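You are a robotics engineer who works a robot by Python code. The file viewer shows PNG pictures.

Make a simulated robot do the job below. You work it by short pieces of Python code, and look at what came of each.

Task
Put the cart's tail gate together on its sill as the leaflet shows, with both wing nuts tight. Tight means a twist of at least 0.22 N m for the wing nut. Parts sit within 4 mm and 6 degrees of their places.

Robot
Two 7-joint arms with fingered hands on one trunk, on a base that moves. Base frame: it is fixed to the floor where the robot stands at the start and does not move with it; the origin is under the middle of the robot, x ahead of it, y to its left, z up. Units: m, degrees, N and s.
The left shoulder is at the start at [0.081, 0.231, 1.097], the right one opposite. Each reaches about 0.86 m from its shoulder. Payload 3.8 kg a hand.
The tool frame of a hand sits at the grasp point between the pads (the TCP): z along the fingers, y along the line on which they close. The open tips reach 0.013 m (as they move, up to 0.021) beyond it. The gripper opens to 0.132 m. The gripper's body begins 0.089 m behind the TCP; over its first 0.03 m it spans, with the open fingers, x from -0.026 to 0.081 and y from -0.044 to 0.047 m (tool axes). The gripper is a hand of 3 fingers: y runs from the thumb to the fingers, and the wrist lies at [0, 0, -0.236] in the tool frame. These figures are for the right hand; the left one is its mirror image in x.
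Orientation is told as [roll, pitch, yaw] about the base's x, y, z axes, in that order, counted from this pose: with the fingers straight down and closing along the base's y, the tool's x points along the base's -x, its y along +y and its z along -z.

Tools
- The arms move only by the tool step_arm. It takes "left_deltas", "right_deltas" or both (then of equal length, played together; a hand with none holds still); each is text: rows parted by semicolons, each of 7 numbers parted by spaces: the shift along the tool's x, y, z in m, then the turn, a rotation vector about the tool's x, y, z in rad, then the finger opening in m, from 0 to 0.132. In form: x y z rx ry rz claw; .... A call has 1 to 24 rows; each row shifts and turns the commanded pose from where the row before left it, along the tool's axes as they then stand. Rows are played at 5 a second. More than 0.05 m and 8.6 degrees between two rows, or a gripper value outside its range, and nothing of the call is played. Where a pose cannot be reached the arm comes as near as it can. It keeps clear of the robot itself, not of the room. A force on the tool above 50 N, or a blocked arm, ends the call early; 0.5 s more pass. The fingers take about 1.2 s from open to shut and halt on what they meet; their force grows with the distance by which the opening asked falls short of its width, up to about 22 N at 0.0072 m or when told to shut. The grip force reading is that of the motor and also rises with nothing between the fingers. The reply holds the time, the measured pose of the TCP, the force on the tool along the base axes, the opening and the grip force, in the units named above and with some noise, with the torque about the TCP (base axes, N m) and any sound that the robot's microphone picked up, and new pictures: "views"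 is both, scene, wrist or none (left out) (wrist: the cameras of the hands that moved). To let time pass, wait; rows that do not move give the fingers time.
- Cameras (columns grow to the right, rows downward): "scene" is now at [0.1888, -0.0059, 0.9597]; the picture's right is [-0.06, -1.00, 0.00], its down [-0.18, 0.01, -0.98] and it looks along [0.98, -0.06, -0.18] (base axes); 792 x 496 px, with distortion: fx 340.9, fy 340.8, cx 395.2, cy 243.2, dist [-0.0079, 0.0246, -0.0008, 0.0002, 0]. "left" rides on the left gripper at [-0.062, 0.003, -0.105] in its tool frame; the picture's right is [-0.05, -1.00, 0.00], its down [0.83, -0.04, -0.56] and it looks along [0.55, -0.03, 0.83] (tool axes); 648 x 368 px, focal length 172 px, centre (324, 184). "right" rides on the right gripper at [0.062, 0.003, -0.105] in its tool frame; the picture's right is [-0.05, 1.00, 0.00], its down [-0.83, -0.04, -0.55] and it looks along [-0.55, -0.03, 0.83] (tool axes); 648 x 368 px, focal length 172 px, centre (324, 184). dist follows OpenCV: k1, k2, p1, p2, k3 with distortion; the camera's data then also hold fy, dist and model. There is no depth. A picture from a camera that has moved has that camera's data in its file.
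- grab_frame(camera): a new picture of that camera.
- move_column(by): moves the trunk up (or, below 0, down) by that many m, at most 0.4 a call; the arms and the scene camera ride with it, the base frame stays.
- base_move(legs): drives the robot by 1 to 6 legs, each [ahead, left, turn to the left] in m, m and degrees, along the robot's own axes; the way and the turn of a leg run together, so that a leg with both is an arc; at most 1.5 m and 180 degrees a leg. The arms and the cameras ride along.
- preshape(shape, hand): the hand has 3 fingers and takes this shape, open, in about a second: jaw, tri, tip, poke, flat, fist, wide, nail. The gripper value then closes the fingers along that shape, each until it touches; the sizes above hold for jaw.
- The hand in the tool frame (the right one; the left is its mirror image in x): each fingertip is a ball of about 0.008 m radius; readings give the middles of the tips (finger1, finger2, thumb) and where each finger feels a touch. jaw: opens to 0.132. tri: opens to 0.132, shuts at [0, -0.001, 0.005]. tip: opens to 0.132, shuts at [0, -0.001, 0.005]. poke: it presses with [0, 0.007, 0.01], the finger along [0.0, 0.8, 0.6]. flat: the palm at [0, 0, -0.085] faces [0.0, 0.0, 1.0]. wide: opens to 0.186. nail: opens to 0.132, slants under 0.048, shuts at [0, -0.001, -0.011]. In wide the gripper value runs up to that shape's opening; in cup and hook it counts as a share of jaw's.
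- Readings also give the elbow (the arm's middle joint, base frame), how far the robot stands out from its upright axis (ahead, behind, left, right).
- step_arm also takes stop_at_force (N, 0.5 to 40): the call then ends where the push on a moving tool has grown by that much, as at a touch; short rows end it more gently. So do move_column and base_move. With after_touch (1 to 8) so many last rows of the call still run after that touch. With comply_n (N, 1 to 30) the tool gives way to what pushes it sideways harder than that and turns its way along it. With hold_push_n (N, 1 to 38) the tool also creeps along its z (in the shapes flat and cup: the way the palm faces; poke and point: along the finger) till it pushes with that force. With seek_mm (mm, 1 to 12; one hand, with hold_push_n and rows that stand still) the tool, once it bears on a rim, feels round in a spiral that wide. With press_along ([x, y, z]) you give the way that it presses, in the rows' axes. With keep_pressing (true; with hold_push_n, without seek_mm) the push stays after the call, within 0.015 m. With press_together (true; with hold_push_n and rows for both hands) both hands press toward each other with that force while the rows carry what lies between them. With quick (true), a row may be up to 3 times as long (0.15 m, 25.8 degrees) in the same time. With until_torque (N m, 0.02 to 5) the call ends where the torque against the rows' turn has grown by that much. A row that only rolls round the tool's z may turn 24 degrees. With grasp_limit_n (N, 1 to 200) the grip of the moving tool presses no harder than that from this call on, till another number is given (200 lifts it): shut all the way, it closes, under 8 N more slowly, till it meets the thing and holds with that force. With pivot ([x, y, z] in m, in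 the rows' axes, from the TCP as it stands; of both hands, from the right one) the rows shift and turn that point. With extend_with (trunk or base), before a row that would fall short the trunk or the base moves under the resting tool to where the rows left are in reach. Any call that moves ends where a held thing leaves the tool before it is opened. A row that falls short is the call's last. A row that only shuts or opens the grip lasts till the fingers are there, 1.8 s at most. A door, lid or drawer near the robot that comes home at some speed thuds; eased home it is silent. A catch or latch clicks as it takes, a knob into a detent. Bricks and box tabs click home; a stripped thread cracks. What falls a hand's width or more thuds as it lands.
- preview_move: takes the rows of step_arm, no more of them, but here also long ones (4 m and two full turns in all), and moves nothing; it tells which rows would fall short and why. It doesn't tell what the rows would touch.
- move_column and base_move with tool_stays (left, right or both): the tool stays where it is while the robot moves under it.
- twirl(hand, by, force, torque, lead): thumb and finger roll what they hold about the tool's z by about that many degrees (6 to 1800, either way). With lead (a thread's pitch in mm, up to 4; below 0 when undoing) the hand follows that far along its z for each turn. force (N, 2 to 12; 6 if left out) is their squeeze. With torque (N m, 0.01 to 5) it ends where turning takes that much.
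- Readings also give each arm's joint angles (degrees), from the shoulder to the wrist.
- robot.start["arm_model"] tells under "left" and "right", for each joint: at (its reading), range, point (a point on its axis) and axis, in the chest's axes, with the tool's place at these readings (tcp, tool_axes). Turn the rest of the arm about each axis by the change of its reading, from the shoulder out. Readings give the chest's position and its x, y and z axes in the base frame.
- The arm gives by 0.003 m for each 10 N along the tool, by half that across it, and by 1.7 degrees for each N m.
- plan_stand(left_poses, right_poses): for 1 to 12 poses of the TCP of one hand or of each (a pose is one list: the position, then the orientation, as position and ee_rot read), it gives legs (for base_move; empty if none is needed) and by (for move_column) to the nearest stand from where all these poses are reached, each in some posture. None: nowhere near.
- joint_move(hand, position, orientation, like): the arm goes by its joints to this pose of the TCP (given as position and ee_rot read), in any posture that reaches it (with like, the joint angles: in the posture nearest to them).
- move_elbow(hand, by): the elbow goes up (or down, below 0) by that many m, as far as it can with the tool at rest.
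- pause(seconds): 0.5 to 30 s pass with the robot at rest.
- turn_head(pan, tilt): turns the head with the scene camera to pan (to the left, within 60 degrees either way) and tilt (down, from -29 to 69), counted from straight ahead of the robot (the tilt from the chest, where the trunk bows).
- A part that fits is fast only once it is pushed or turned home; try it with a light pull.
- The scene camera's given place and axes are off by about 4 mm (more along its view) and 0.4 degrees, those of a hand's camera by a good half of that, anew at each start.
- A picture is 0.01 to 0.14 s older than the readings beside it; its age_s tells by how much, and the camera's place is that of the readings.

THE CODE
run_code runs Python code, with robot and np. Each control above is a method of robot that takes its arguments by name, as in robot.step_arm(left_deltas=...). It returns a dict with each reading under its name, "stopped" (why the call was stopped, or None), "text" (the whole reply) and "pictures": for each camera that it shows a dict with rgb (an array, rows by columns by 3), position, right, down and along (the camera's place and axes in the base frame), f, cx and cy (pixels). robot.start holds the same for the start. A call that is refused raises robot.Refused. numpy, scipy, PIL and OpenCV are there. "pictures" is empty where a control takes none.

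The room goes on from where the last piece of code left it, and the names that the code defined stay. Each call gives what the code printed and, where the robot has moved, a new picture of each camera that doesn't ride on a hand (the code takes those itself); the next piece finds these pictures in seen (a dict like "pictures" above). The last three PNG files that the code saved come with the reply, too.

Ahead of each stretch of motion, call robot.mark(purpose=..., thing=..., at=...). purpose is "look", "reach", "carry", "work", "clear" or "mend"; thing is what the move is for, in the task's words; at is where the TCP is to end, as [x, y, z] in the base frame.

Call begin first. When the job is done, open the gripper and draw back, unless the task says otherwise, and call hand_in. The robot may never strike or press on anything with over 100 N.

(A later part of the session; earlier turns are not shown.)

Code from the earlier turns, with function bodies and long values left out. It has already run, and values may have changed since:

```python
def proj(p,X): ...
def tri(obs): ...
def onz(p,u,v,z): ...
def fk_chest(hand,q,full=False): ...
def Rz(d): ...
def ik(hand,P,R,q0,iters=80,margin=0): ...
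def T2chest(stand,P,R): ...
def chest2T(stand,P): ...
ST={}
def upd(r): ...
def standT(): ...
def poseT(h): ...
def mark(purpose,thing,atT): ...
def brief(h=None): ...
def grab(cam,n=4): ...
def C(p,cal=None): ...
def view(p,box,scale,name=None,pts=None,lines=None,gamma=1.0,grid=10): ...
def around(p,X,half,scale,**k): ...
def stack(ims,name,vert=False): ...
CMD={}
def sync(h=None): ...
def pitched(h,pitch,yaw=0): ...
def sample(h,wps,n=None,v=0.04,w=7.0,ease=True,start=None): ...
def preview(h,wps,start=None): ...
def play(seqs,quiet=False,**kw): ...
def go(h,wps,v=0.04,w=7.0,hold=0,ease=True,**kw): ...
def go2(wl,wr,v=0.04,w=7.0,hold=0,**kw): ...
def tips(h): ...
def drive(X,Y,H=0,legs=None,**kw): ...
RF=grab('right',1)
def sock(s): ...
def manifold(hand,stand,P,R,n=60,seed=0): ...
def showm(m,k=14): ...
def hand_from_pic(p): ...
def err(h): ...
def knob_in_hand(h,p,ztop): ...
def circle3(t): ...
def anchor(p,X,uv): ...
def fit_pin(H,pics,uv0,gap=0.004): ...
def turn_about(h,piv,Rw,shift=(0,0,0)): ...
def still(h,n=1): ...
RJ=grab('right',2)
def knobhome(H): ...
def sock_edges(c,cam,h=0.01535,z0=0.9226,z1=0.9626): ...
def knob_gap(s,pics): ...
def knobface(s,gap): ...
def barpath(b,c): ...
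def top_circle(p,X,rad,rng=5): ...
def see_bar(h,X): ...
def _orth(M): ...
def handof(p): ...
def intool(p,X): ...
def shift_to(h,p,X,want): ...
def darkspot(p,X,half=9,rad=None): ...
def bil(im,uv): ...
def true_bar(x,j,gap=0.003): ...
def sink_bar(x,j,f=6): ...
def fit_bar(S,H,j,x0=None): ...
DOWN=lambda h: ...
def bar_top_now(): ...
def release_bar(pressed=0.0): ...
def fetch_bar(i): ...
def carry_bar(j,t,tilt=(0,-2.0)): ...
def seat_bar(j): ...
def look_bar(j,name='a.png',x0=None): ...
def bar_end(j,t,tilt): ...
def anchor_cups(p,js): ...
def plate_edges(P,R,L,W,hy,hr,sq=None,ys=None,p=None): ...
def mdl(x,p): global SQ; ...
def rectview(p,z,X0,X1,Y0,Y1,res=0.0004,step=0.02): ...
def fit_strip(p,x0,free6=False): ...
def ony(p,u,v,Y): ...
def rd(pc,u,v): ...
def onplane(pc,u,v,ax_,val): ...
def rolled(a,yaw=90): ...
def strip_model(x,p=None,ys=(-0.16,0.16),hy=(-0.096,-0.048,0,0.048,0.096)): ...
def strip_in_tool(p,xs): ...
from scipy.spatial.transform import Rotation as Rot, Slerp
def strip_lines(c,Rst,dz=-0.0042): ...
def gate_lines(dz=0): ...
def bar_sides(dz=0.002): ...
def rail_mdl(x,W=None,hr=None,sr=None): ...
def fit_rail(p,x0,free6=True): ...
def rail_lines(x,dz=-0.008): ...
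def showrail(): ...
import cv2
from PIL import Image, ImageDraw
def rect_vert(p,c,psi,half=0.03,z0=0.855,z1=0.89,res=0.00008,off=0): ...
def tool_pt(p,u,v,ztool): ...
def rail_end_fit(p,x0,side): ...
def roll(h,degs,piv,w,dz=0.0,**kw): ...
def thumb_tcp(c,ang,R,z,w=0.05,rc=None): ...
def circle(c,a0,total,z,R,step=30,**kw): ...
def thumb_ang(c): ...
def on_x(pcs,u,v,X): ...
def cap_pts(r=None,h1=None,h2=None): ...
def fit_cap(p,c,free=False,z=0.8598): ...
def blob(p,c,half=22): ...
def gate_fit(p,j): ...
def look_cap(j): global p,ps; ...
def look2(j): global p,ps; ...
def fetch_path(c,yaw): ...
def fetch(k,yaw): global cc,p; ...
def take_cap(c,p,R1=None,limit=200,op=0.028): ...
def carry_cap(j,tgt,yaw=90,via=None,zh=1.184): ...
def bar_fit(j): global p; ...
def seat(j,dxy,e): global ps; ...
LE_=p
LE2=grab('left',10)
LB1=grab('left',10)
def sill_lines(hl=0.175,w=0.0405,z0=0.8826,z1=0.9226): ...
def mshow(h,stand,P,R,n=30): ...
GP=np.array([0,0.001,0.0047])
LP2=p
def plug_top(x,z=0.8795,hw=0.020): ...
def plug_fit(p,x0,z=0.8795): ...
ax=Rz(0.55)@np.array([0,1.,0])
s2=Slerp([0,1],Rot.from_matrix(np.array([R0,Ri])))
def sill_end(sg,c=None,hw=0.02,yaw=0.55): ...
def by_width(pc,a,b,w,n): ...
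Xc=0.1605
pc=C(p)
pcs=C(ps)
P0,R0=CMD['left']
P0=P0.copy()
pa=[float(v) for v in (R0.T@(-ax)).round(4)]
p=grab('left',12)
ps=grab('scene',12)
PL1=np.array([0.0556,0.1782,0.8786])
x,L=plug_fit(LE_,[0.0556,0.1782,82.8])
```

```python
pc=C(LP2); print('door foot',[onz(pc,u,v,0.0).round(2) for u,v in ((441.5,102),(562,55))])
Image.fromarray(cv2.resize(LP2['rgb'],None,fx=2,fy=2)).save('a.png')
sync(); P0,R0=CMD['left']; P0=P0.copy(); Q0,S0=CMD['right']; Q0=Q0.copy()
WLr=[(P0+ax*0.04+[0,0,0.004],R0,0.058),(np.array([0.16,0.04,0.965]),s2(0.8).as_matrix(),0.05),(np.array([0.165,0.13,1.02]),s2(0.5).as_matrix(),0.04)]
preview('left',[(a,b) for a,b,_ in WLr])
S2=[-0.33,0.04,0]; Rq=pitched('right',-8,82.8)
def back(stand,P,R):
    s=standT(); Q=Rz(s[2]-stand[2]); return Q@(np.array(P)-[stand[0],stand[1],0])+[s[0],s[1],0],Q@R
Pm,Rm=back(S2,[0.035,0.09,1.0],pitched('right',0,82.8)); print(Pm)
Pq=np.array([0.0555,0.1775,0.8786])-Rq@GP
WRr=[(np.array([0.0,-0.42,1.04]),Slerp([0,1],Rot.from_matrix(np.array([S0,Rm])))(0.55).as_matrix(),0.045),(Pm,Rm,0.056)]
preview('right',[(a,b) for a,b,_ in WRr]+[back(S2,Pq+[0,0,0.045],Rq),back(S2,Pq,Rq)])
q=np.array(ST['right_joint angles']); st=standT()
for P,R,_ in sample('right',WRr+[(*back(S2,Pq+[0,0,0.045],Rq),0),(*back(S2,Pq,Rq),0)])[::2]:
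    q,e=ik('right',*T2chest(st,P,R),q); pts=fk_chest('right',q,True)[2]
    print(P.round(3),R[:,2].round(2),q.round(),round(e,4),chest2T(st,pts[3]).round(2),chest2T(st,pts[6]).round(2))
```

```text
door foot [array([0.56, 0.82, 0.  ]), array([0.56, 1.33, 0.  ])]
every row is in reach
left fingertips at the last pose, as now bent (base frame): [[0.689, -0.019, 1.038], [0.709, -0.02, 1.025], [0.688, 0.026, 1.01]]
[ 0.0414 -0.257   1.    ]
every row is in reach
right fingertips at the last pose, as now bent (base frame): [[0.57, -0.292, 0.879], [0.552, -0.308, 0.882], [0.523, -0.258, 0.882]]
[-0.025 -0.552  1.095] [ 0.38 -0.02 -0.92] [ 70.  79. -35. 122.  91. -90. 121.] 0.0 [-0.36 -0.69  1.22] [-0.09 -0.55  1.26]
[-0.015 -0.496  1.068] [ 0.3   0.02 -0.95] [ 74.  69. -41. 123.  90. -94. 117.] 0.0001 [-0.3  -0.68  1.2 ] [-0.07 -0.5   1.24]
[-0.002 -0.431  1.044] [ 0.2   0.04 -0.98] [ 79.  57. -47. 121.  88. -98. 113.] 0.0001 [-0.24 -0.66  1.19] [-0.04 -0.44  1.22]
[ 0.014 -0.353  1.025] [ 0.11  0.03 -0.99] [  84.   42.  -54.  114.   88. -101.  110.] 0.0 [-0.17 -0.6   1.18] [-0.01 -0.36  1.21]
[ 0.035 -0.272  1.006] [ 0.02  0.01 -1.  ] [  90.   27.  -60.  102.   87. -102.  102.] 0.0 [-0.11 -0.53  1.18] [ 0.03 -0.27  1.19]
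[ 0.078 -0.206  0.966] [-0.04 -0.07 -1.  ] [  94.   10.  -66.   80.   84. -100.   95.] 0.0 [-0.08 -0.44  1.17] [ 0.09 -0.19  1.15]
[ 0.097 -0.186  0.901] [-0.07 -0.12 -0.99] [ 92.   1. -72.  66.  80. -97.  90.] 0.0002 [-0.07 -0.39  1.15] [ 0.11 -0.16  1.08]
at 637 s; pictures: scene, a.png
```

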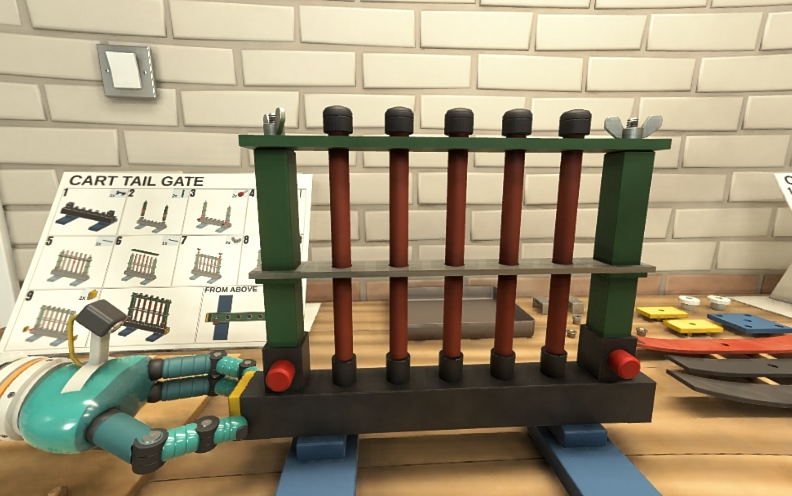

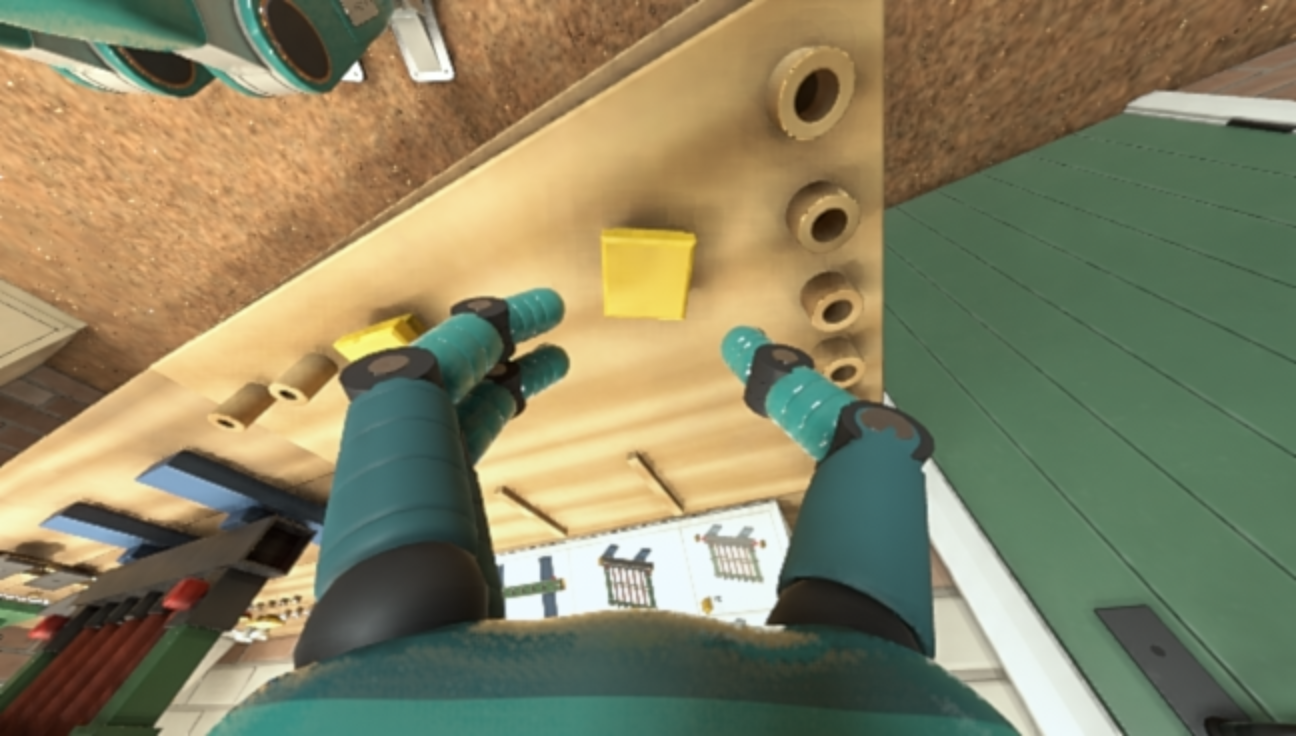

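```python
mark('work','plug',P0+ax*0.003)
r=play({'left':[(P0+ax*0.002,R0,0.0),(P0+ax*0.004,R0,0.0),(P0+ax*0.004,R0,0.0),(P0+ax*0.004,R0,0.0)]})
ps=grab('scene',8); view(ps,(195,360,279,448),7,'a.png',gamma=0.8);
```

```text
left_mean force: [-1.98, -0.24, -0.4] | left_touch: [[-0.0125, 0.0206, 0.0051], [0.0127, 0.0196, 0.0048], [0.0008, -0.0203, 0.0031]] | right_mean force: [0.28, -0.03, 0.43] | left joints allow a turn about the tool's z of: [360.0, -60.0]
t 637.7 stopped None stand [ -0.3101  -0.146  -25.3   ]
left [ 0.1598 -0.0761  0.9023] rpy [ -6.2 -81.9 -82.4] z [ 0.0231 -0.9899 -0.1401] F [-3.2715 -0.9258  0.1   ] M [ 0.0192  0.0054 -0.02  ] w 0.0359 g 21.9 q [ 53.  87. -96. 102.  38.  51. 114.]
   err mm [ 0.2871 -3.4098  0.2   ] deg [-0.1029  0.015  -0.098 ]
at 638 s; pictures: scene, a.png
```

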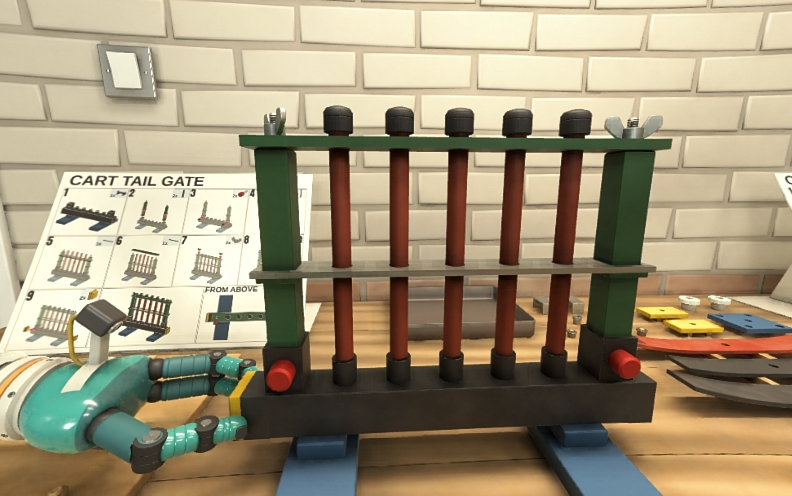

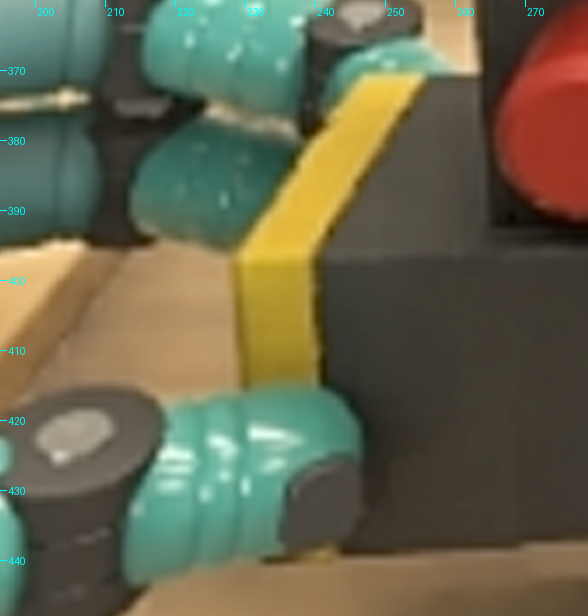

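```python
P1,R1=CMD['left']
mark('clear','plug',WLr[-1][0])
play({'left':[(P1,R1,0.058)]},quiet=True)
Pm,Rm=back(S2,[0.02,0.09,1.0],pitched('right',0,82.8))
WRr=[(np.array([-0.01,-0.42,1.04]),Slerp([0,1],Rot.from_matrix(np.array([S0,Rm])))(0.55).as_matrix(),0.04),(Pm,Rm,0.042)]
r=go2(WLr,WRr)
if not r['stopped']:
    mark('reach','plug',Pq)
    r=drive(*S2); brief()
    pr=grab('right',8); Image.fromarray(cv2.resize(pr['rgb'],None,fx=2,fy=2)).save('a.png')
```

```text
left_mean force: [-0.6, 0.23, 0.08] | right_mean force: [0.05, 0.0, -0.16] | left joints allow a turn about the tool's z of: [360.0, -60.0]
left joints allow a turn about the tool's z of: [290.0, -50.0] | right joints allow a turn about the tool's z of: [70.0, -270.0]
t 642.9 stopped None stand [ -0.31    -0.1459 -25.3   ]
left [0.1662 0.1282 1.0242] rpy [  32.3  -33.  -167.6] z [-0.3349 -0.6207 -0.7089] F [0.138  0.2469 0.    ] M [ 0.0054 -0.0192  0.03  ] w 0.0403 g 0.0 q [ 71. 110. -86.  90. -26.  84. 119.]
   err mm [ 1.175  -1.8106  4.2   ] deg [ 0.0242 -0.1225  0.1353]
t 642.9 stopped None stand [ -0.31    -0.1459 -25.3   ]
right [ 0.0262 -0.25    1.0035] rpy [   0.    -0.1 -122.6] z [-0.0009 -0.0015 -1.    ] F [-0.1779  0.2614 -0.3   ] M [ 0.0096  0.0027 -0.01  ] w 0.0404 g 0.1 q [  92.   26.  -63.  103.   90. -100.  103.]
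   err mm [-1.6501  0.2638  3.5   ] deg [-0.0843  0.0538 -0.1   ]
stand [-0.3282  0.0455  0.    ] stopped None
t 645.3 stopped None stand [-0.3282  0.0455  0.    ]
left [-0.0132  0.4947  1.0236] rpy [  32.2  -33.  -142.4] z [-0.04   -0.7034 -0.7097] F [ 0.1089 -0.3849 -0.7   ] M [0.0358 0.0205 0.01  ] w 0.0403 g 0.1 q [ 71. 111. -86.  90. -26.  84. 119.]
right [0.0222 0.0928 1.0019] rpy [ -0.1   0.  -97.4] z [-0.0017  0.0002 -1.    ] F [0.0835 0.4393 0.5   ] M [0.0069 0.0123 0.01  ] w 0.0404 g 0.1 q [  92.   26.  -63.  104.   90. -100.  103.]
at 645 s; pictures: scene, a.png
```

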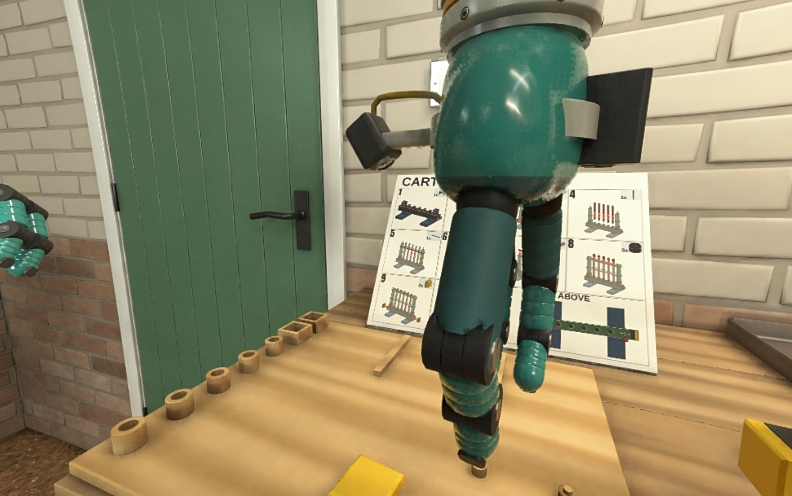

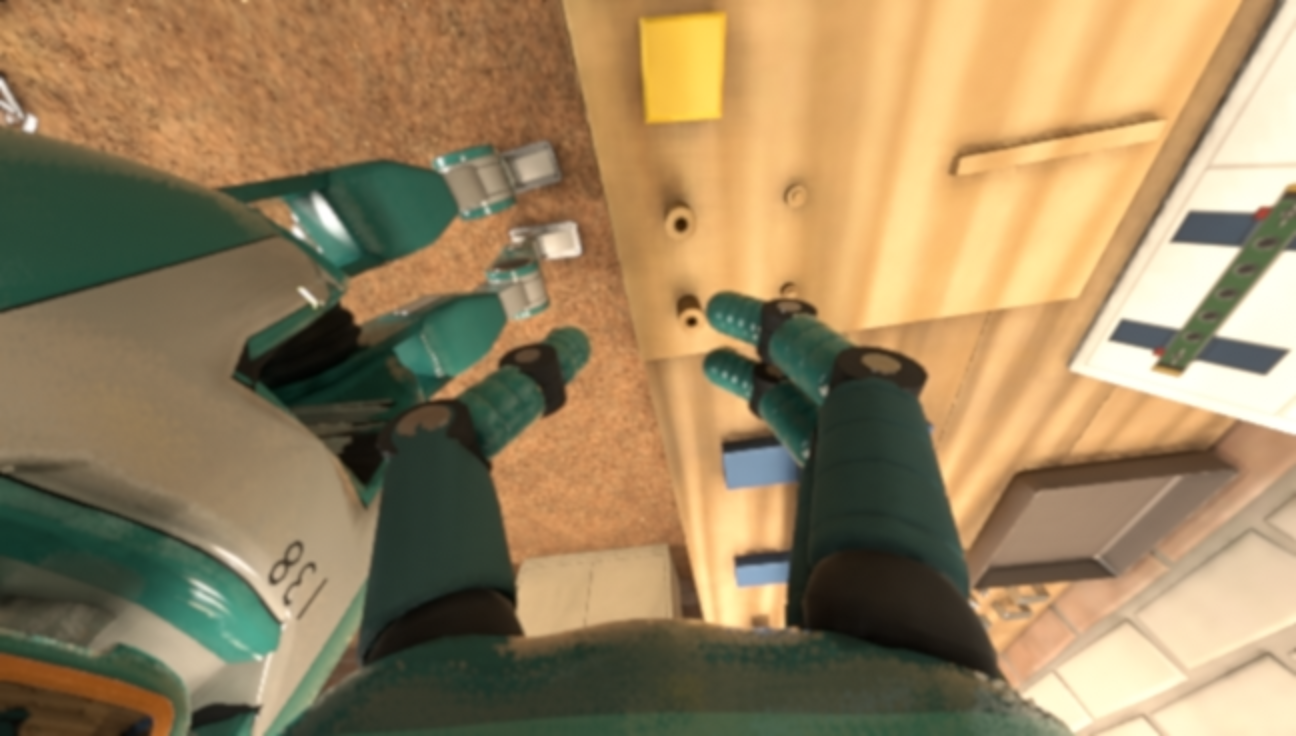

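```python
ps=grab('scene',12); SPL=ps
view(ps,(420,0,680,220),5,'a.png',gamma=0.7,grid=20)
pcs=C(ps); Ph,Rh=poseT('right')
for y in (-0.03,-0.015,0.0,0.015):
    o=[]
    for u,v in ((588,76),(652,68),(640,163),(581,167),(565,100),(598,102),(597,140)):
        d=Rh.T@rd(pcs,u,v); c=Rh.T@(pcs['position']-Ph); o.append((c+d*(y-c[1])/d[1])[[0,2]].round(3))
    print(y,o)
print(Rh.T@(pcs['position']-Ph))
```

```text
-0.03 [array([-0.029, -0.126]), array([-0.044, -0.125]), array([-0.045, -0.1  ]), array([-0.03 , -0.099]), array([-0.023, -0.12 ]), array([-0.032, -0.118]), array([-0.033, -0.107])]
-0.015 [array([-0.029, -0.13 ]), array([-0.046, -0.129]), array([-0.046, -0.101]), array([-0.029, -0.1  ]), array([-0.022, -0.123]), array([-0.032, -0.121]), array([-0.033, -0.109])]
0.0 [array([-0.028, -0.133]), array([-0.047, -0.133]), array([-0.048, -0.101]), array([-0.029, -0.1  ]), array([-0.021, -0.126]), array([-0.032, -0.124]), array([-0.033, -0.11 ])]
0.015 [array([-0.028, -0.137]), array([-0.049, -0.137]), array([-0.049, -0.102]), array([-0.029, -0.101]), array([-0.02 , -0.129]), array([-0.032, -0.127]), array([-0.033, -0.112])]
[-0.0327 -0.1542 -0.0938]
at 645 s; pictures: a.png
```

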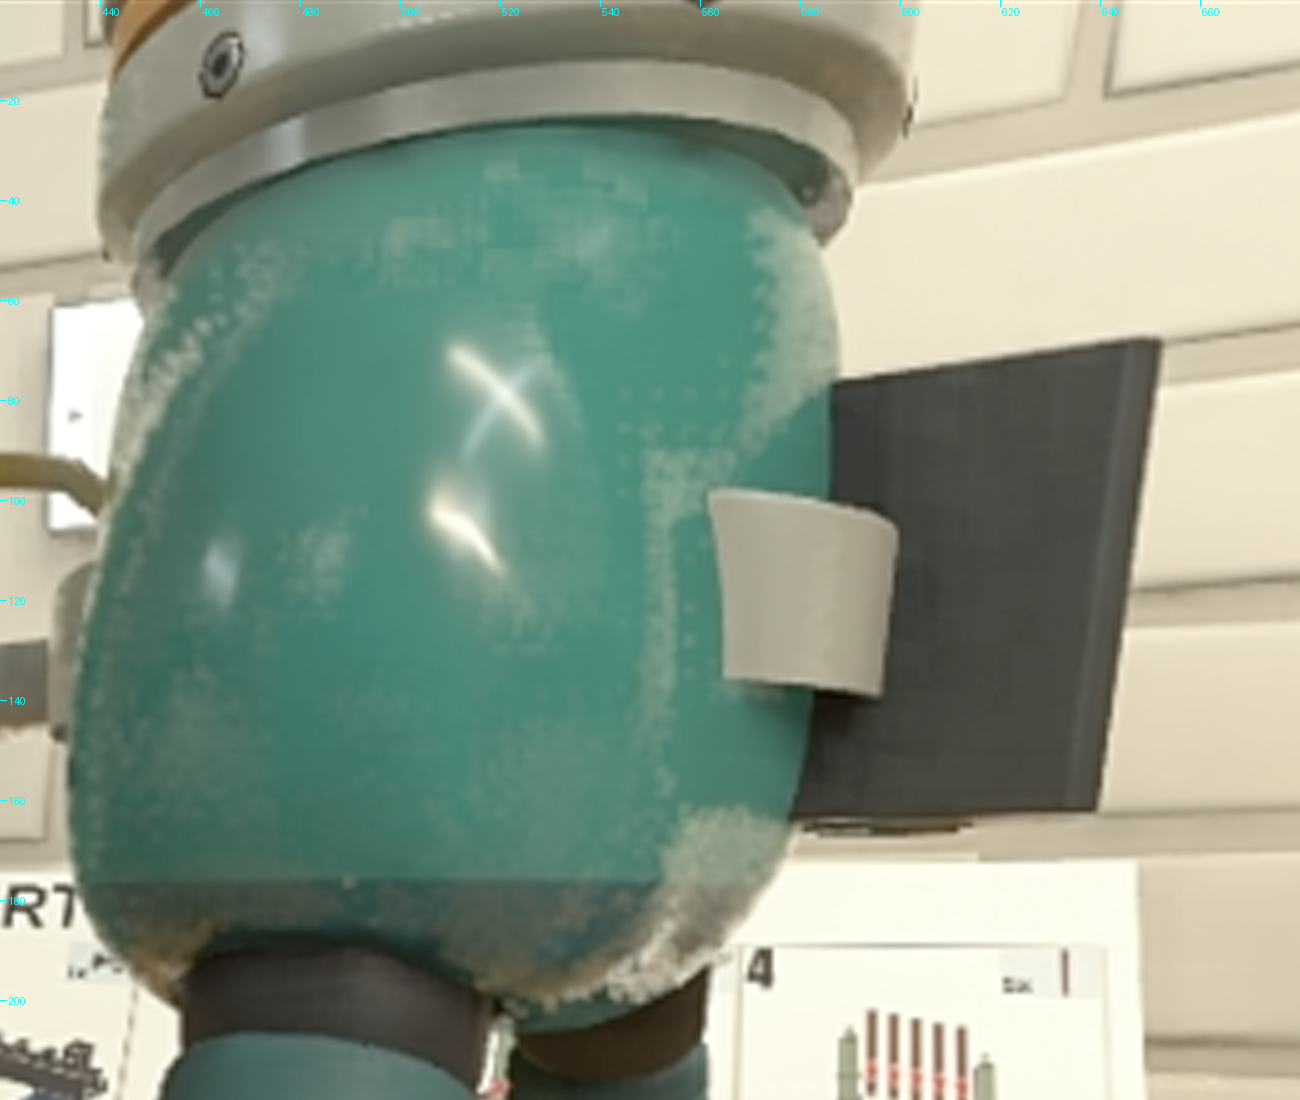

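```python
X0=np.array([0.163,-0.60,0.865])
for nm,q in list(globals().items()):
    if isinstance(q,dict) and 'rgb' in q and 'name' in q:
        try:
            pc=C(q); u,v=proj(pc,X0[None])[0]; d=(X0-pc['position'])@np.array(pc['along']); H,W=q['rgb'].shape[:2]
            if d>0 and 20<u<W-20 and 20<v<H-20: print(nm,q['name'],round(u),round(v),round(np.linalg.norm(X0-pc['position']),2),np.round(pc['position'],2))
        except Exception as ex: pass
```

```text
p left 327 80 0.63 [0.16 0.02 0.98]
RA right 74 156 1.06 [-0.05  0.28  1.42]
q_ right 74 156 1.06 [-0.05  0.28  1.42]
LD left 473 223 0.6 [ 0.28 -0.19  1.29]
RE right 406 164 0.47 [ 0.15 -0.41  1.29]
LE left 520 183 0.63 [ 0.16 -0.11  1.27]
RF right 412 171 0.44 [ 0.17 -0.41  1.27]
pr right 399 316 0.8 [0.03 0.16 1.11]
RJ right 498 212 0.28 [ 0.03 -0.41  1.01]
pc left 145 315 1.18 [-0.6   0.29  1.02]
pcr right 405 302 0.81 [-0.37 -0.    1.  ]
LCAP left 324 239 0.71 [ 0.13 -0.05  1.31]
LB0 left 317 231 0.65 [ 0.16 -0.1   1.29]
LB1 left 318 238 0.63 [ 0.16 -0.1   1.25]
LP2 left 45 288 0.99 [0.   0.36 1.02]
at 645 s; pictures: none, as the robot has not moved
```

```python
def topview(q,x0,x1,y0,y1,z,res=0.0005):
    xs=np.arange(x1,x0,-res); ys=np.arange(y1,y0,-res); G=np.array(np.meshgrid(xs,ys,indexing='ij')).reshape(2,-1).T
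    uv=proj(C(q),np.c_[G,np.full(len(G),z)]).reshape(len(xs),len(ys),2).astype(np.float32)
    im=cv2.remap(q['rgb'],uv[...,0],uv[...,1],cv2.INTER_CUBIC); I=Image.fromarray(im); d=ImageDraw.Draw(I)
    for x in np.arange(np.ceil(x0/0.05)*0.05,x1,0.05): r_=(x1-x)/res; d.line([(0,r_),(8,r_)],fill=(0,255,255)); d.text((10,r_-5),'%.2f'%x,fill=(0,255,255))
    for y in np.arange(np.ceil(y0/0.05)*0.05,y1,0.05): c_=(y1-y)/res; d.line([(c_,0),(c_,8)],fill=(0,255,255)); d.text((c_-10,10),'%.2f'%y,fill=(0,255,255))
    return np.array(I)
stack([topview(RF,-0.02,0.36,-0.80,-0.42,0.865),topview(RJ,-0.02,0.36,-0.80,-0.42,0.865)],'a.png')
stack([cv2.resize(RF['rgb'],None,fx=1.5,fy=1.5)],'b.png'); stack([cv2.resize(RJ['rgb'],None,fx=2,fy=2)],'c.png')
```

```text
at 645 s; pictures: a.png, b.png, c.png
```

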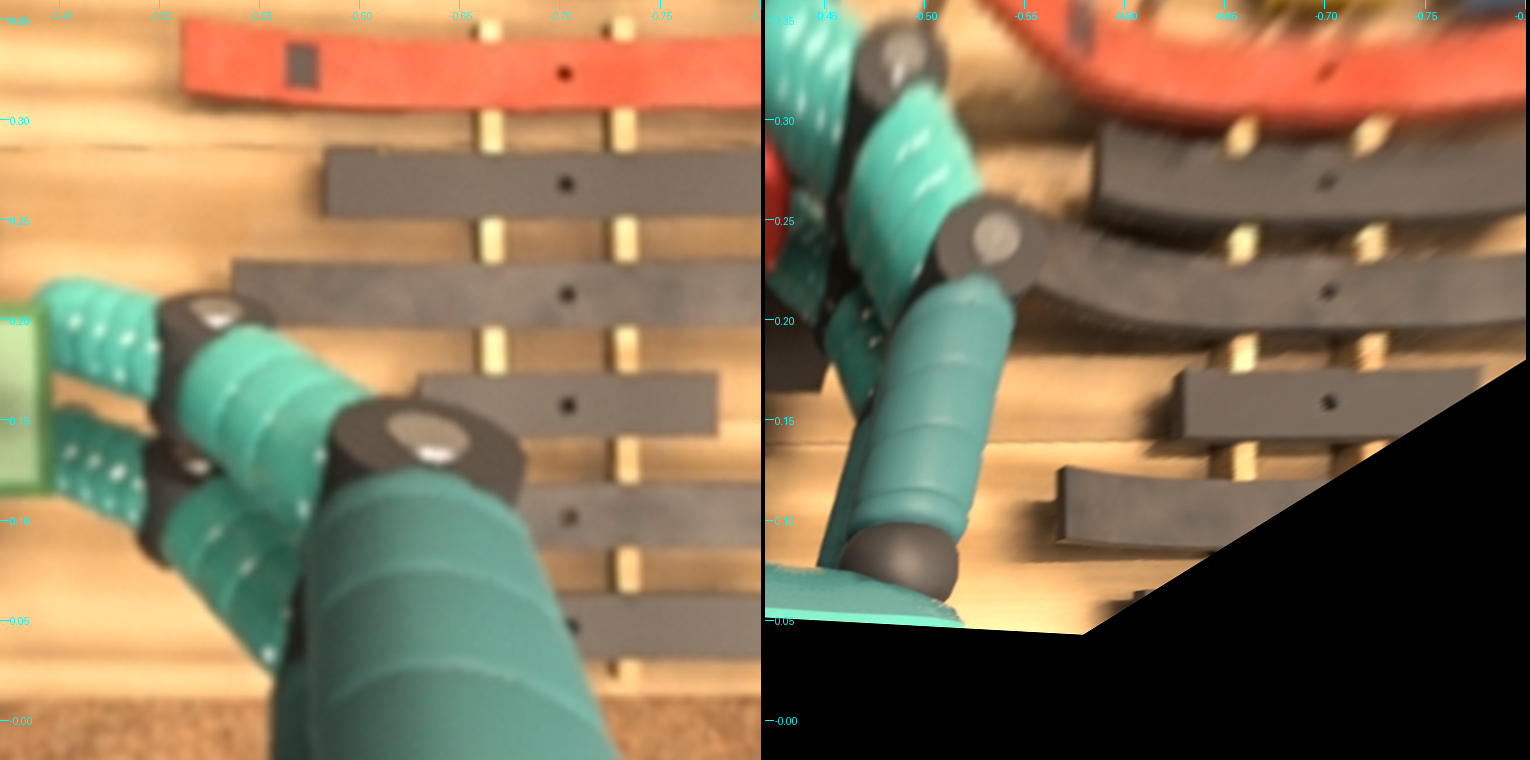

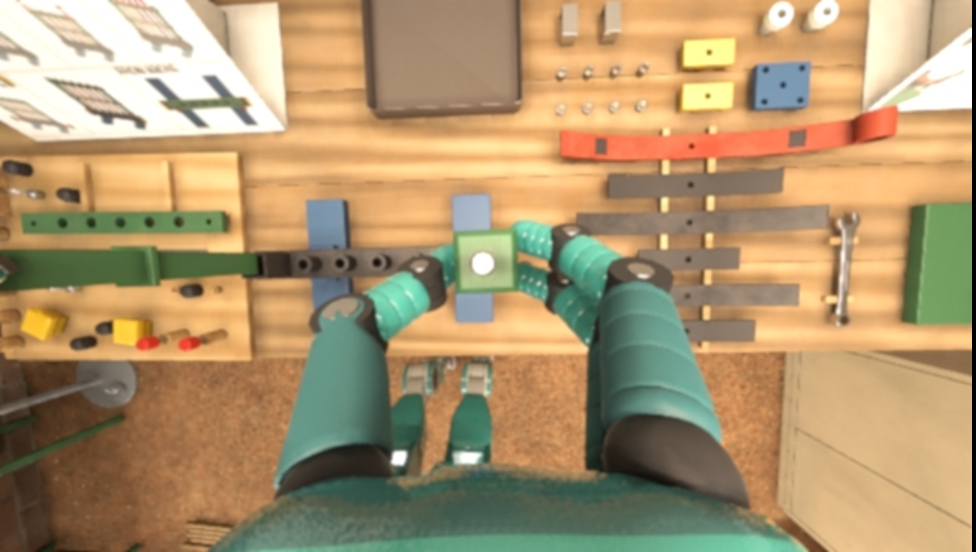

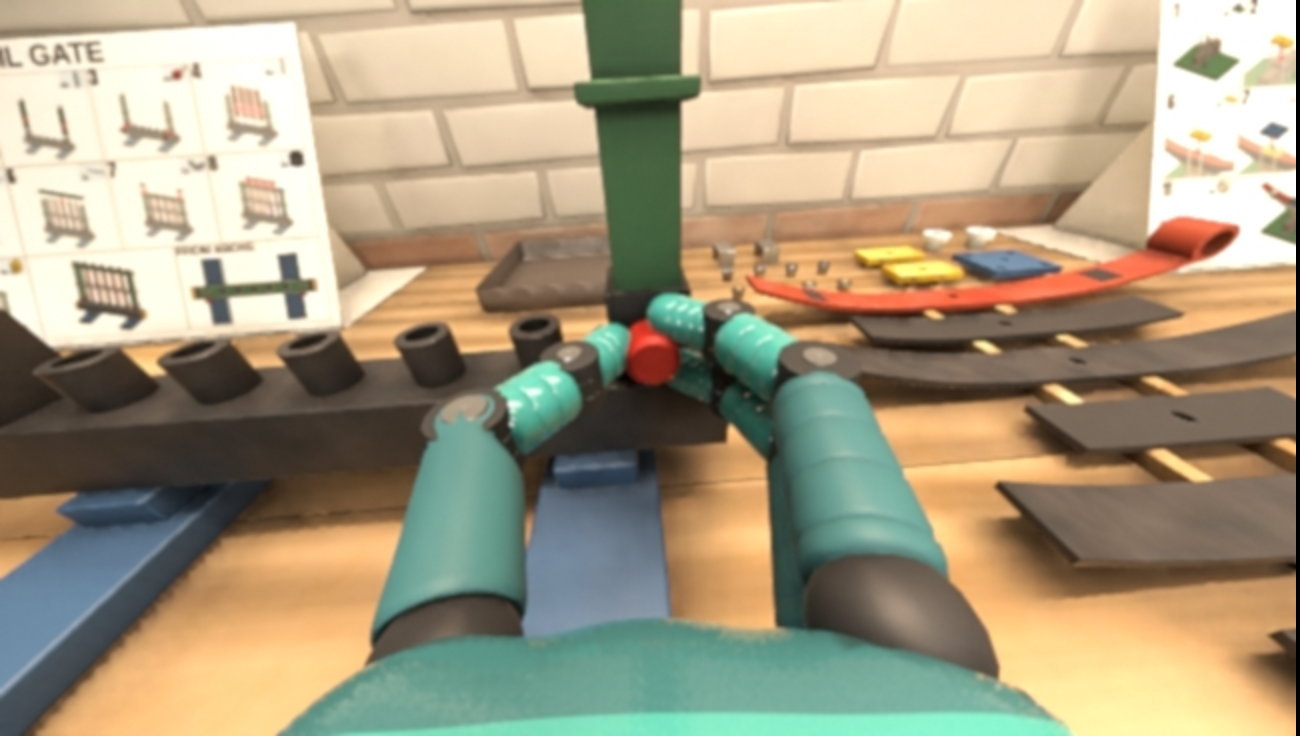

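```python
for nm,a,b in (('leaf .26 far',(425.5,159),(405.5,116)),('leaf .26 near',(435,168.5),(405.5,131)),('hole .26',(503,161.5),(460.5,123.3)),('hole long',(539,180.5),(459.5,148)),('hole short',(592,207.5),(459,172.5)),('red end far',(374,138.5),(373.5,86.5)),('short far',(513.5,205),(425,167))):
    X,rs=tri([(C(RJ),*a),(C(RF),*b)]); print(nm,X.round(4),rs)
stack([around(LB1,np.array([0.2,-0.56,0.88]),35,8,name=None),around(RF,np.array([0.2,-0.56,0.88]),35,8,name=None),around(RJ,np.array([0.2,-0.56,0.88]),35,8,name=None)],'a.png')
```

```text
leaf .26 far [ 0.2843 -0.581   0.8703] [array([-0.1,  0. ]), array([0., 0.])]
leaf .26 near [ 0.2522 -0.5802  0.8706] [array([ 1., -0.]), array([-0.5, -0.2])]
hole .26 [ 0.2675 -0.7027  0.8652] [array([ 1.2, -0. ]), array([-0.6, -0.3])]
hole long [ 0.2132 -0.7035  0.8645] [array([1.2, 0. ]), array([-0.4, -0.3])]
hole short [ 0.1584 -0.7039  0.8654] [array([2. , 0.2]), array([-0.4, -0.4])]
red end far [ 0.34   -0.5066  0.8901] [array([-0.6,  0. ]), array([0.5, 0.1])]
short far [ 0.1719 -0.6287  0.864 ] [array([1.2, 0.1]), array([-0.3, -0.3])]
at 645 s; pictures: a.png
```

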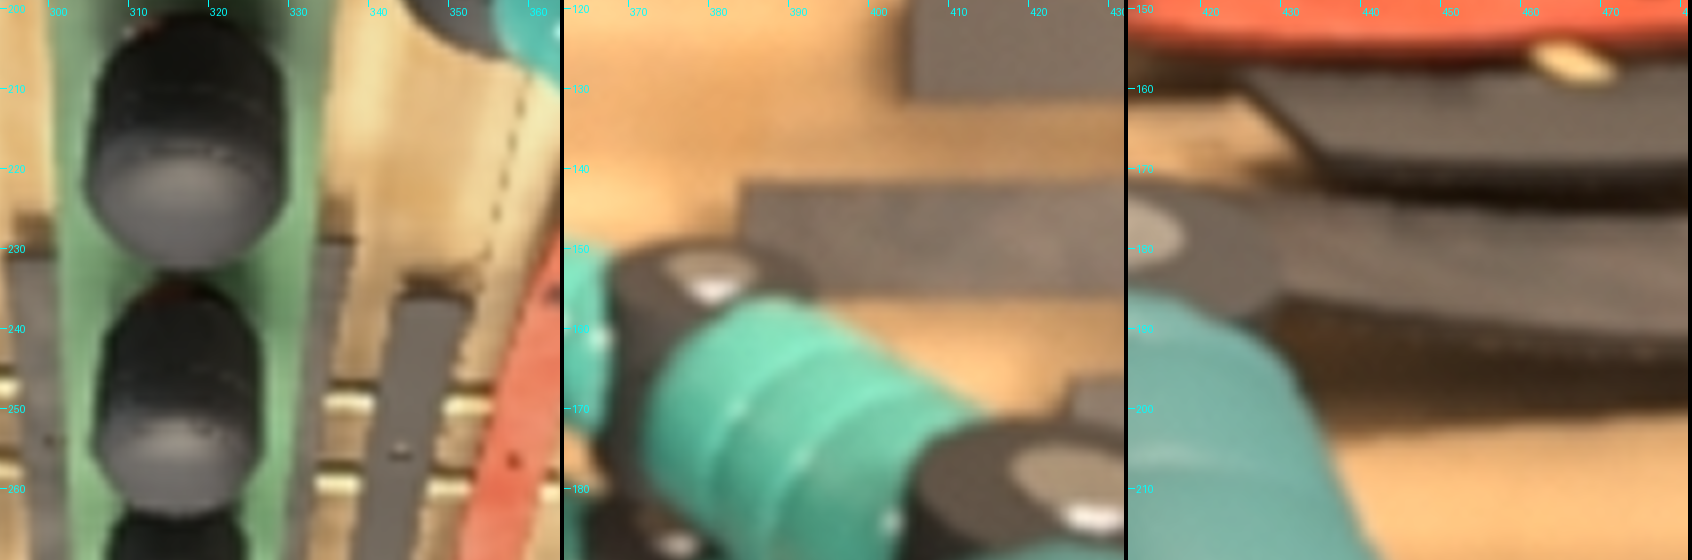

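```python
mark('look','plug',poseT('right')[0])
upd(robot.turn_head(pan=0,tilt=24))
LEAN=14; Rq=pitched('right',-LEAN,82.8); GPr=np.array([0,0.0005,0.0043])
Pq=np.array([0.0555,0.1775,0.8815])-Rq@GPr
sync('right'); Q0,S0_=CMD['right']; Q0=Q0.copy()
WR=[(np.array([0.046,0.158,0.975]),Slerp([0,1],Rot.from_matrix(np.array([S0_,Rq])))(0.7).as_matrix(),0.054),(Pq+[0,0,0.04],Rq,0.058)]
t=preview('right',[(a,b) for a,b,_ in WR]+[(Pq,Rq)])
if 'every row' in t:
    mark('reach','plug',Pq)
    r=go('right',WR,v=0.03,hold=1)
    p=grab('right',10); ps=grab('scene',10)
    x,L=plug_fit(p,[0.0555,0.1775,82.8]); print('right cam',x,intool(p,np.r_[x[:2],0.8795]))
    xs,Ls=plug_fit(ps,[0.0555,0.1775,82.8],z=0.883); print('scene',xs)
    stack([around(p,PL1,50,6,name=None,gamma=0.9,lines=L),around(ps,PL1+[0,0,0.02],75,4,name=None,lines=Ls)],'a.png')
```

```text
every row is in reach
right fingertips at the last pose, as now bent (base frame): [[0.632, 0.081, 0.878], [0.622, 0.06, 0.883], [0.573, 0.093, 0.882]]
right joints allow a turn about the tool's z of: [80.0, -260.0]
t 648.1 stopped None stand [-0.3283  0.0458  0.    ]
right [0.0548 0.1804 0.9254] rpy [ -0.1 -13.9 -97.1] z [-0.0314 -0.2382 -0.9707] F [-0.5628  0.1525  0.    ] M [-0.0192 -0.0054  0.    ] w 0.0572 g 0.1 q [  99.    0.  -76.   63.   88. -100.   90.]
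   err mm [-0.2952  1.8546 -0.2723] deg [0.1113 0.0838 0.0759]
   right 45 of 48 med 0.39
right cam [ 0.0545  0.1777 83.337 ] [0.0093 0.0016 0.0445]
   scene 48 of 48 med 0.28
scene [ 0.0536  0.1784 83.0229]
at 648 s; pictures: scene, a.png
```

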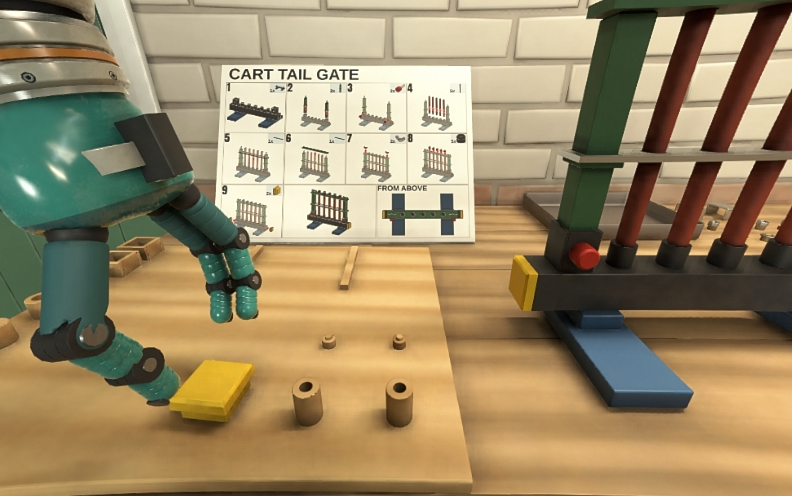

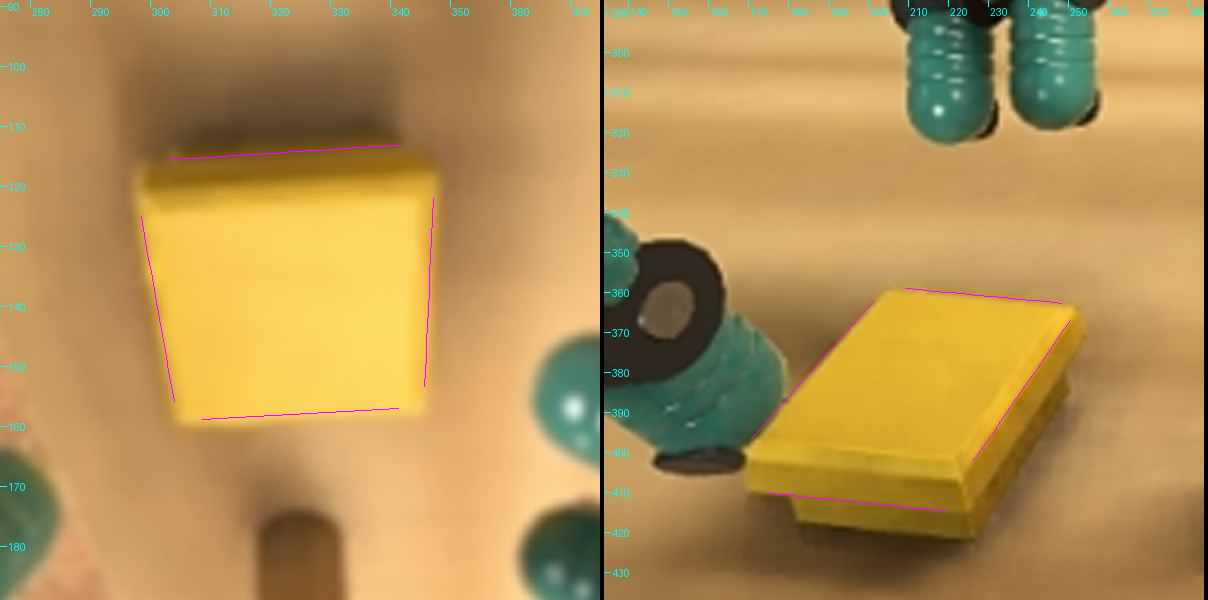

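```python
for a,b in (((297.3,121),(168.8,402.7)),((303.5,160),(223.5,407)),((346,157.5),(254.5,367))):
    X,rs=tri([(C(p),*a),(C(ps),*b)]); print(X.round(4),rs)
sync('right'); Q0,S0_=CMD['right']; Q0=Q0.copy(); Rq=pitched('right',-LEAN,83.0)
G=np.array([0.0548,0.1777,0.8815])-Rq@GPr; d=G-Q0; print(d)
fr=[(0.5,0.12),(1,0.36),(1,0.6),(1,0.8),(1,0.94),(1,1),(1,1)]
r=play({'right':[(Q0+d*[a,a,b],Rq,0.052) for a,b in fr]})
p=grab('right',10); ps=grab('scene',10); T3=tips('right'); print(T3.round(4))
x,L=plug_fit(p,[0.0555,0.1775,82.8]); print('right cam',x,intool(p,np.r_[x[:2],0.8795]))
stack([around(p,PL1,50,6,name=None,gamma=0.9,lines=L),around(ps,PL1+[0,0,0.01],65,7,name=None,pts=T3)],'a.png')
```

```text
[0.0369 0.2002 0.881 ] [array([0.1, 0. ]), array([-0.1,  0.1])]
[0.0318 0.1612 0.8822] [array([0.2, 0.1]), array([-0.3,  0.3])]
[0.0717 0.1554 0.8796] [array([-0.7, -0.5]), array([ 0.8, -1. ])]
[-0.0004 -0.0017 -0.0397]
right joints allow a turn about the tool's z of: [80.0, -260.0]
t 649.7 stopped None stand [-0.3283  0.0458  0.    ]
right [0.0537 0.1776 0.8855] rpy [ -0.1 -13.9 -97.1] z [-0.0314 -0.2382 -0.9707] F [ 0.383  -0.6191  0.    ] M [-0.0027  0.0096  0.04  ] w 0.0505 g 0.0 q [ 96.  -1. -80.  62.  86. -96.  89.]
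   err mm [-0.7661 -1.1707 -0.1723] deg [ 0.1112  0.084  -0.1241]
[[0.0887 0.184  0.8769]
 [0.0855 0.16   0.8823]
 [0.0185 0.1806 0.8814]]
   right 42 of 48 med 0.58
right cam [ 0.0558  0.1769 84.4518] [0.0011 0.0033 0.0045]
at 650 s; pictures: scene, a.png
```

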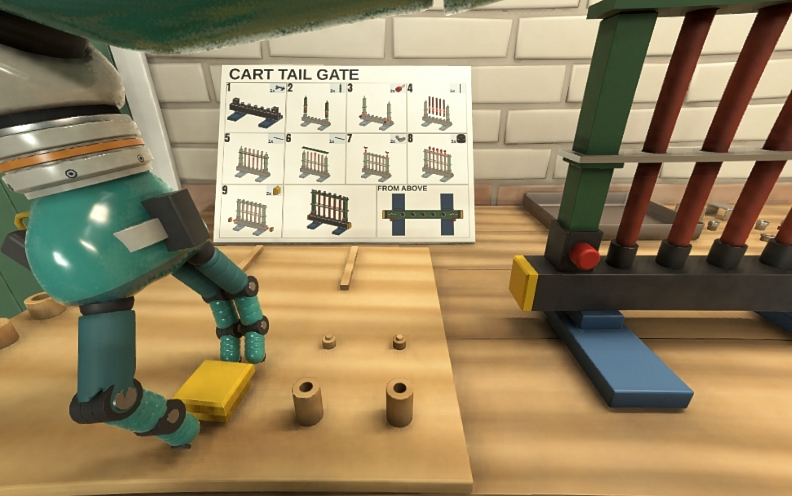

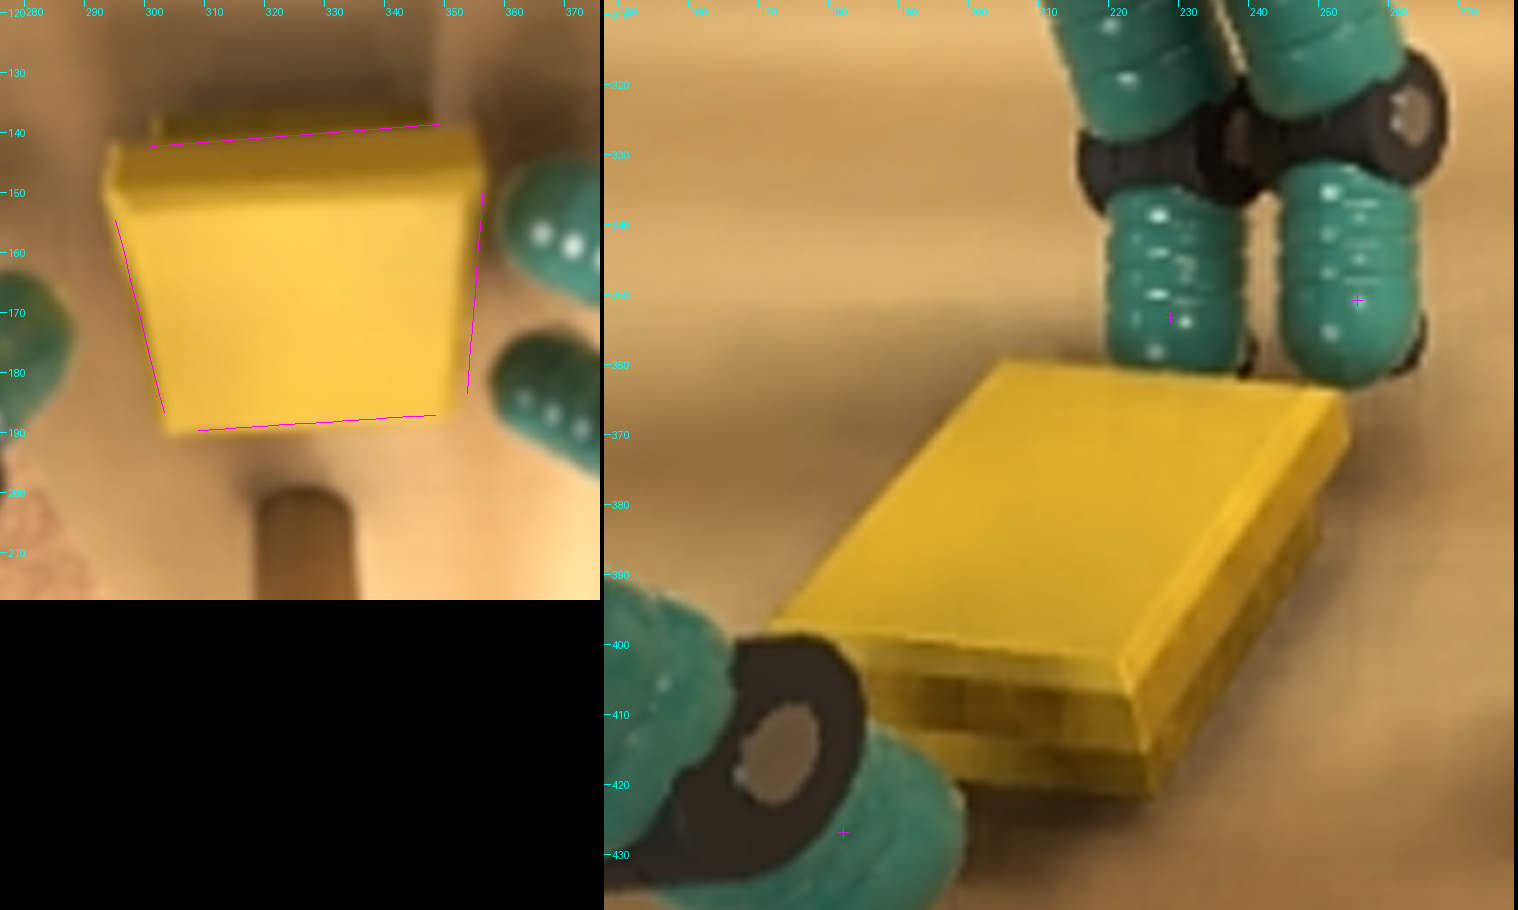

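```python
print(proj(C(p),T3).round(1),proj(C(ps),T3).round(1))
for nm,a,b in (('f1',(370.5,155.5),(229.8,354.5)),('f2',(368,184),(254.3,353.3)),('th',(277.5,174),(186,428)),('flat top -X-Y',(303,190.5),(223.3,407)),('flat top +X-Y',(351.7,187.3),(254.5,367.5)),('flat top -X+Y',(293,150),(168.8,402.7)),('flat bottom -X+Y',(294,142),(169,410)),('top face -X+Y',(298,153.5),(171,397.3))):
    X,rs=tri([(C(p),*a),(C(ps),*b)]); print(nm,X.round(4),rs)
```

```text
[[373.2 153.5]
 [369.3 183.4]
 [275.5 175.7]] [[228.9 353.3]
 [255.6 350.9]
 [182.3 427. ]]
f1 [0.087  0.1826 0.8771] [array([0.2, 0.1]), array([-0.1,  0.1])]
f2 [0.084  0.1601 0.8821] [array([-0.8, -0.6]), array([ 0.5, -0.9])]
th [0.0195 0.1796 0.879 ] [array([0.3, 0.1]), array([-0.4,  0.3])]
flat top -X-Y [0.0334 0.1615 0.8816] [array([-0.7, -0.4]), array([ 0.8, -0.8])]
flat top +X-Y [0.0716 0.1556 0.8794] [array([-0.9, -0.6]), array([ 0.7, -1.1])]
flat top -X+Y [0.0374 0.2001 0.8811] [array([-0.6, -0.3]), array([ 0.7, -0.5])]
flat bottom -X+Y [0.0375 0.2015 0.8743] [array([-0.9, -0.5]), array([ 1. , -0.8])]
top face -X+Y [0.0401 0.1991 0.8836] [array([-1.4, -0.7]), array([ 1.4, -1.1])]
at 650 s; pictures: none, as the robot has not moved
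```

```python
Q,R0=CMD['right']; Q=Q+[0.0015,0.0018,-0.0021]
r=play({'right':[(Q,R0,0.047),(Q,R0,0.038),(Q,R0,0.0),(Q,R0,0.0),(Q,R0,0.0)]},grasp_limit_n=200)
print(ST['right_touch'],ST['right_fingertips'])
p=grab('right',12); RPG=p; ps=grab('scene',10); T3=tips('right'); print(T3.round(4))
x,L=plug_fit(p,[0.0555,0.1775,82.8],z=0.881); print('right cam',x,intool(p,np.r_[x[:2],0.8773]))
stack([around(p,PL1,50,6,name=None,gamma=0.9,lines=L),around(ps,PL1+[0,0,0.01],65,6,name=None,pts=T3)],'a.png')
```

```text
left_mean force: [0.09, -0.03, -0.07] | right_mean force: [0.1, 0.01, -0.17] | right_touch: [[0.0106, 0.0196, 0.0047], [-0.0123, 0.0198, 0.0049], [-0.0004, -0.0194, 0.0026]] | right joints allow a turn about the tool's z of: [80.0, -260.0]
t 651.5 stopped None stand [-0.3283  0.0458  0.    ]
right [0.0556 0.1792 0.885 ] rpy [ -0.1 -13.9 -97.1] z [-0.0314 -0.2382 -0.9707] F [-0.207  -0.3703  0.7   ] M [-0.0151  0.0165  0.    ] w 0.0368 g 21.7 q [ 96.  -2. -80.  61.  86. -96.  89.]
   err mm [-0.3253 -1.3823  1.4277] deg [ 0.1112  0.084  -0.1241]
[[0.0106, 0.0196, 0.0047], [-0.0123, 0.0198, 0.0049], [-0.0004, -0.0194, 0.0026]] [[0.0119, 0.0243, 0.0052], [-0.0114, 0.0255, 0.0049], [-0.0004, -0.0267, 0.0036]]
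[[0.081  0.1864 0.8771]
 [0.0794 0.1639 0.8829]
 [0.029  0.1813 0.8816]]
   right 24 of 48 med 0.1
right cam [ 0.055   0.1776 83.935 ] [-0.0003  0.0003  0.0075]
at 652 s; pictures: scene, a.png
```

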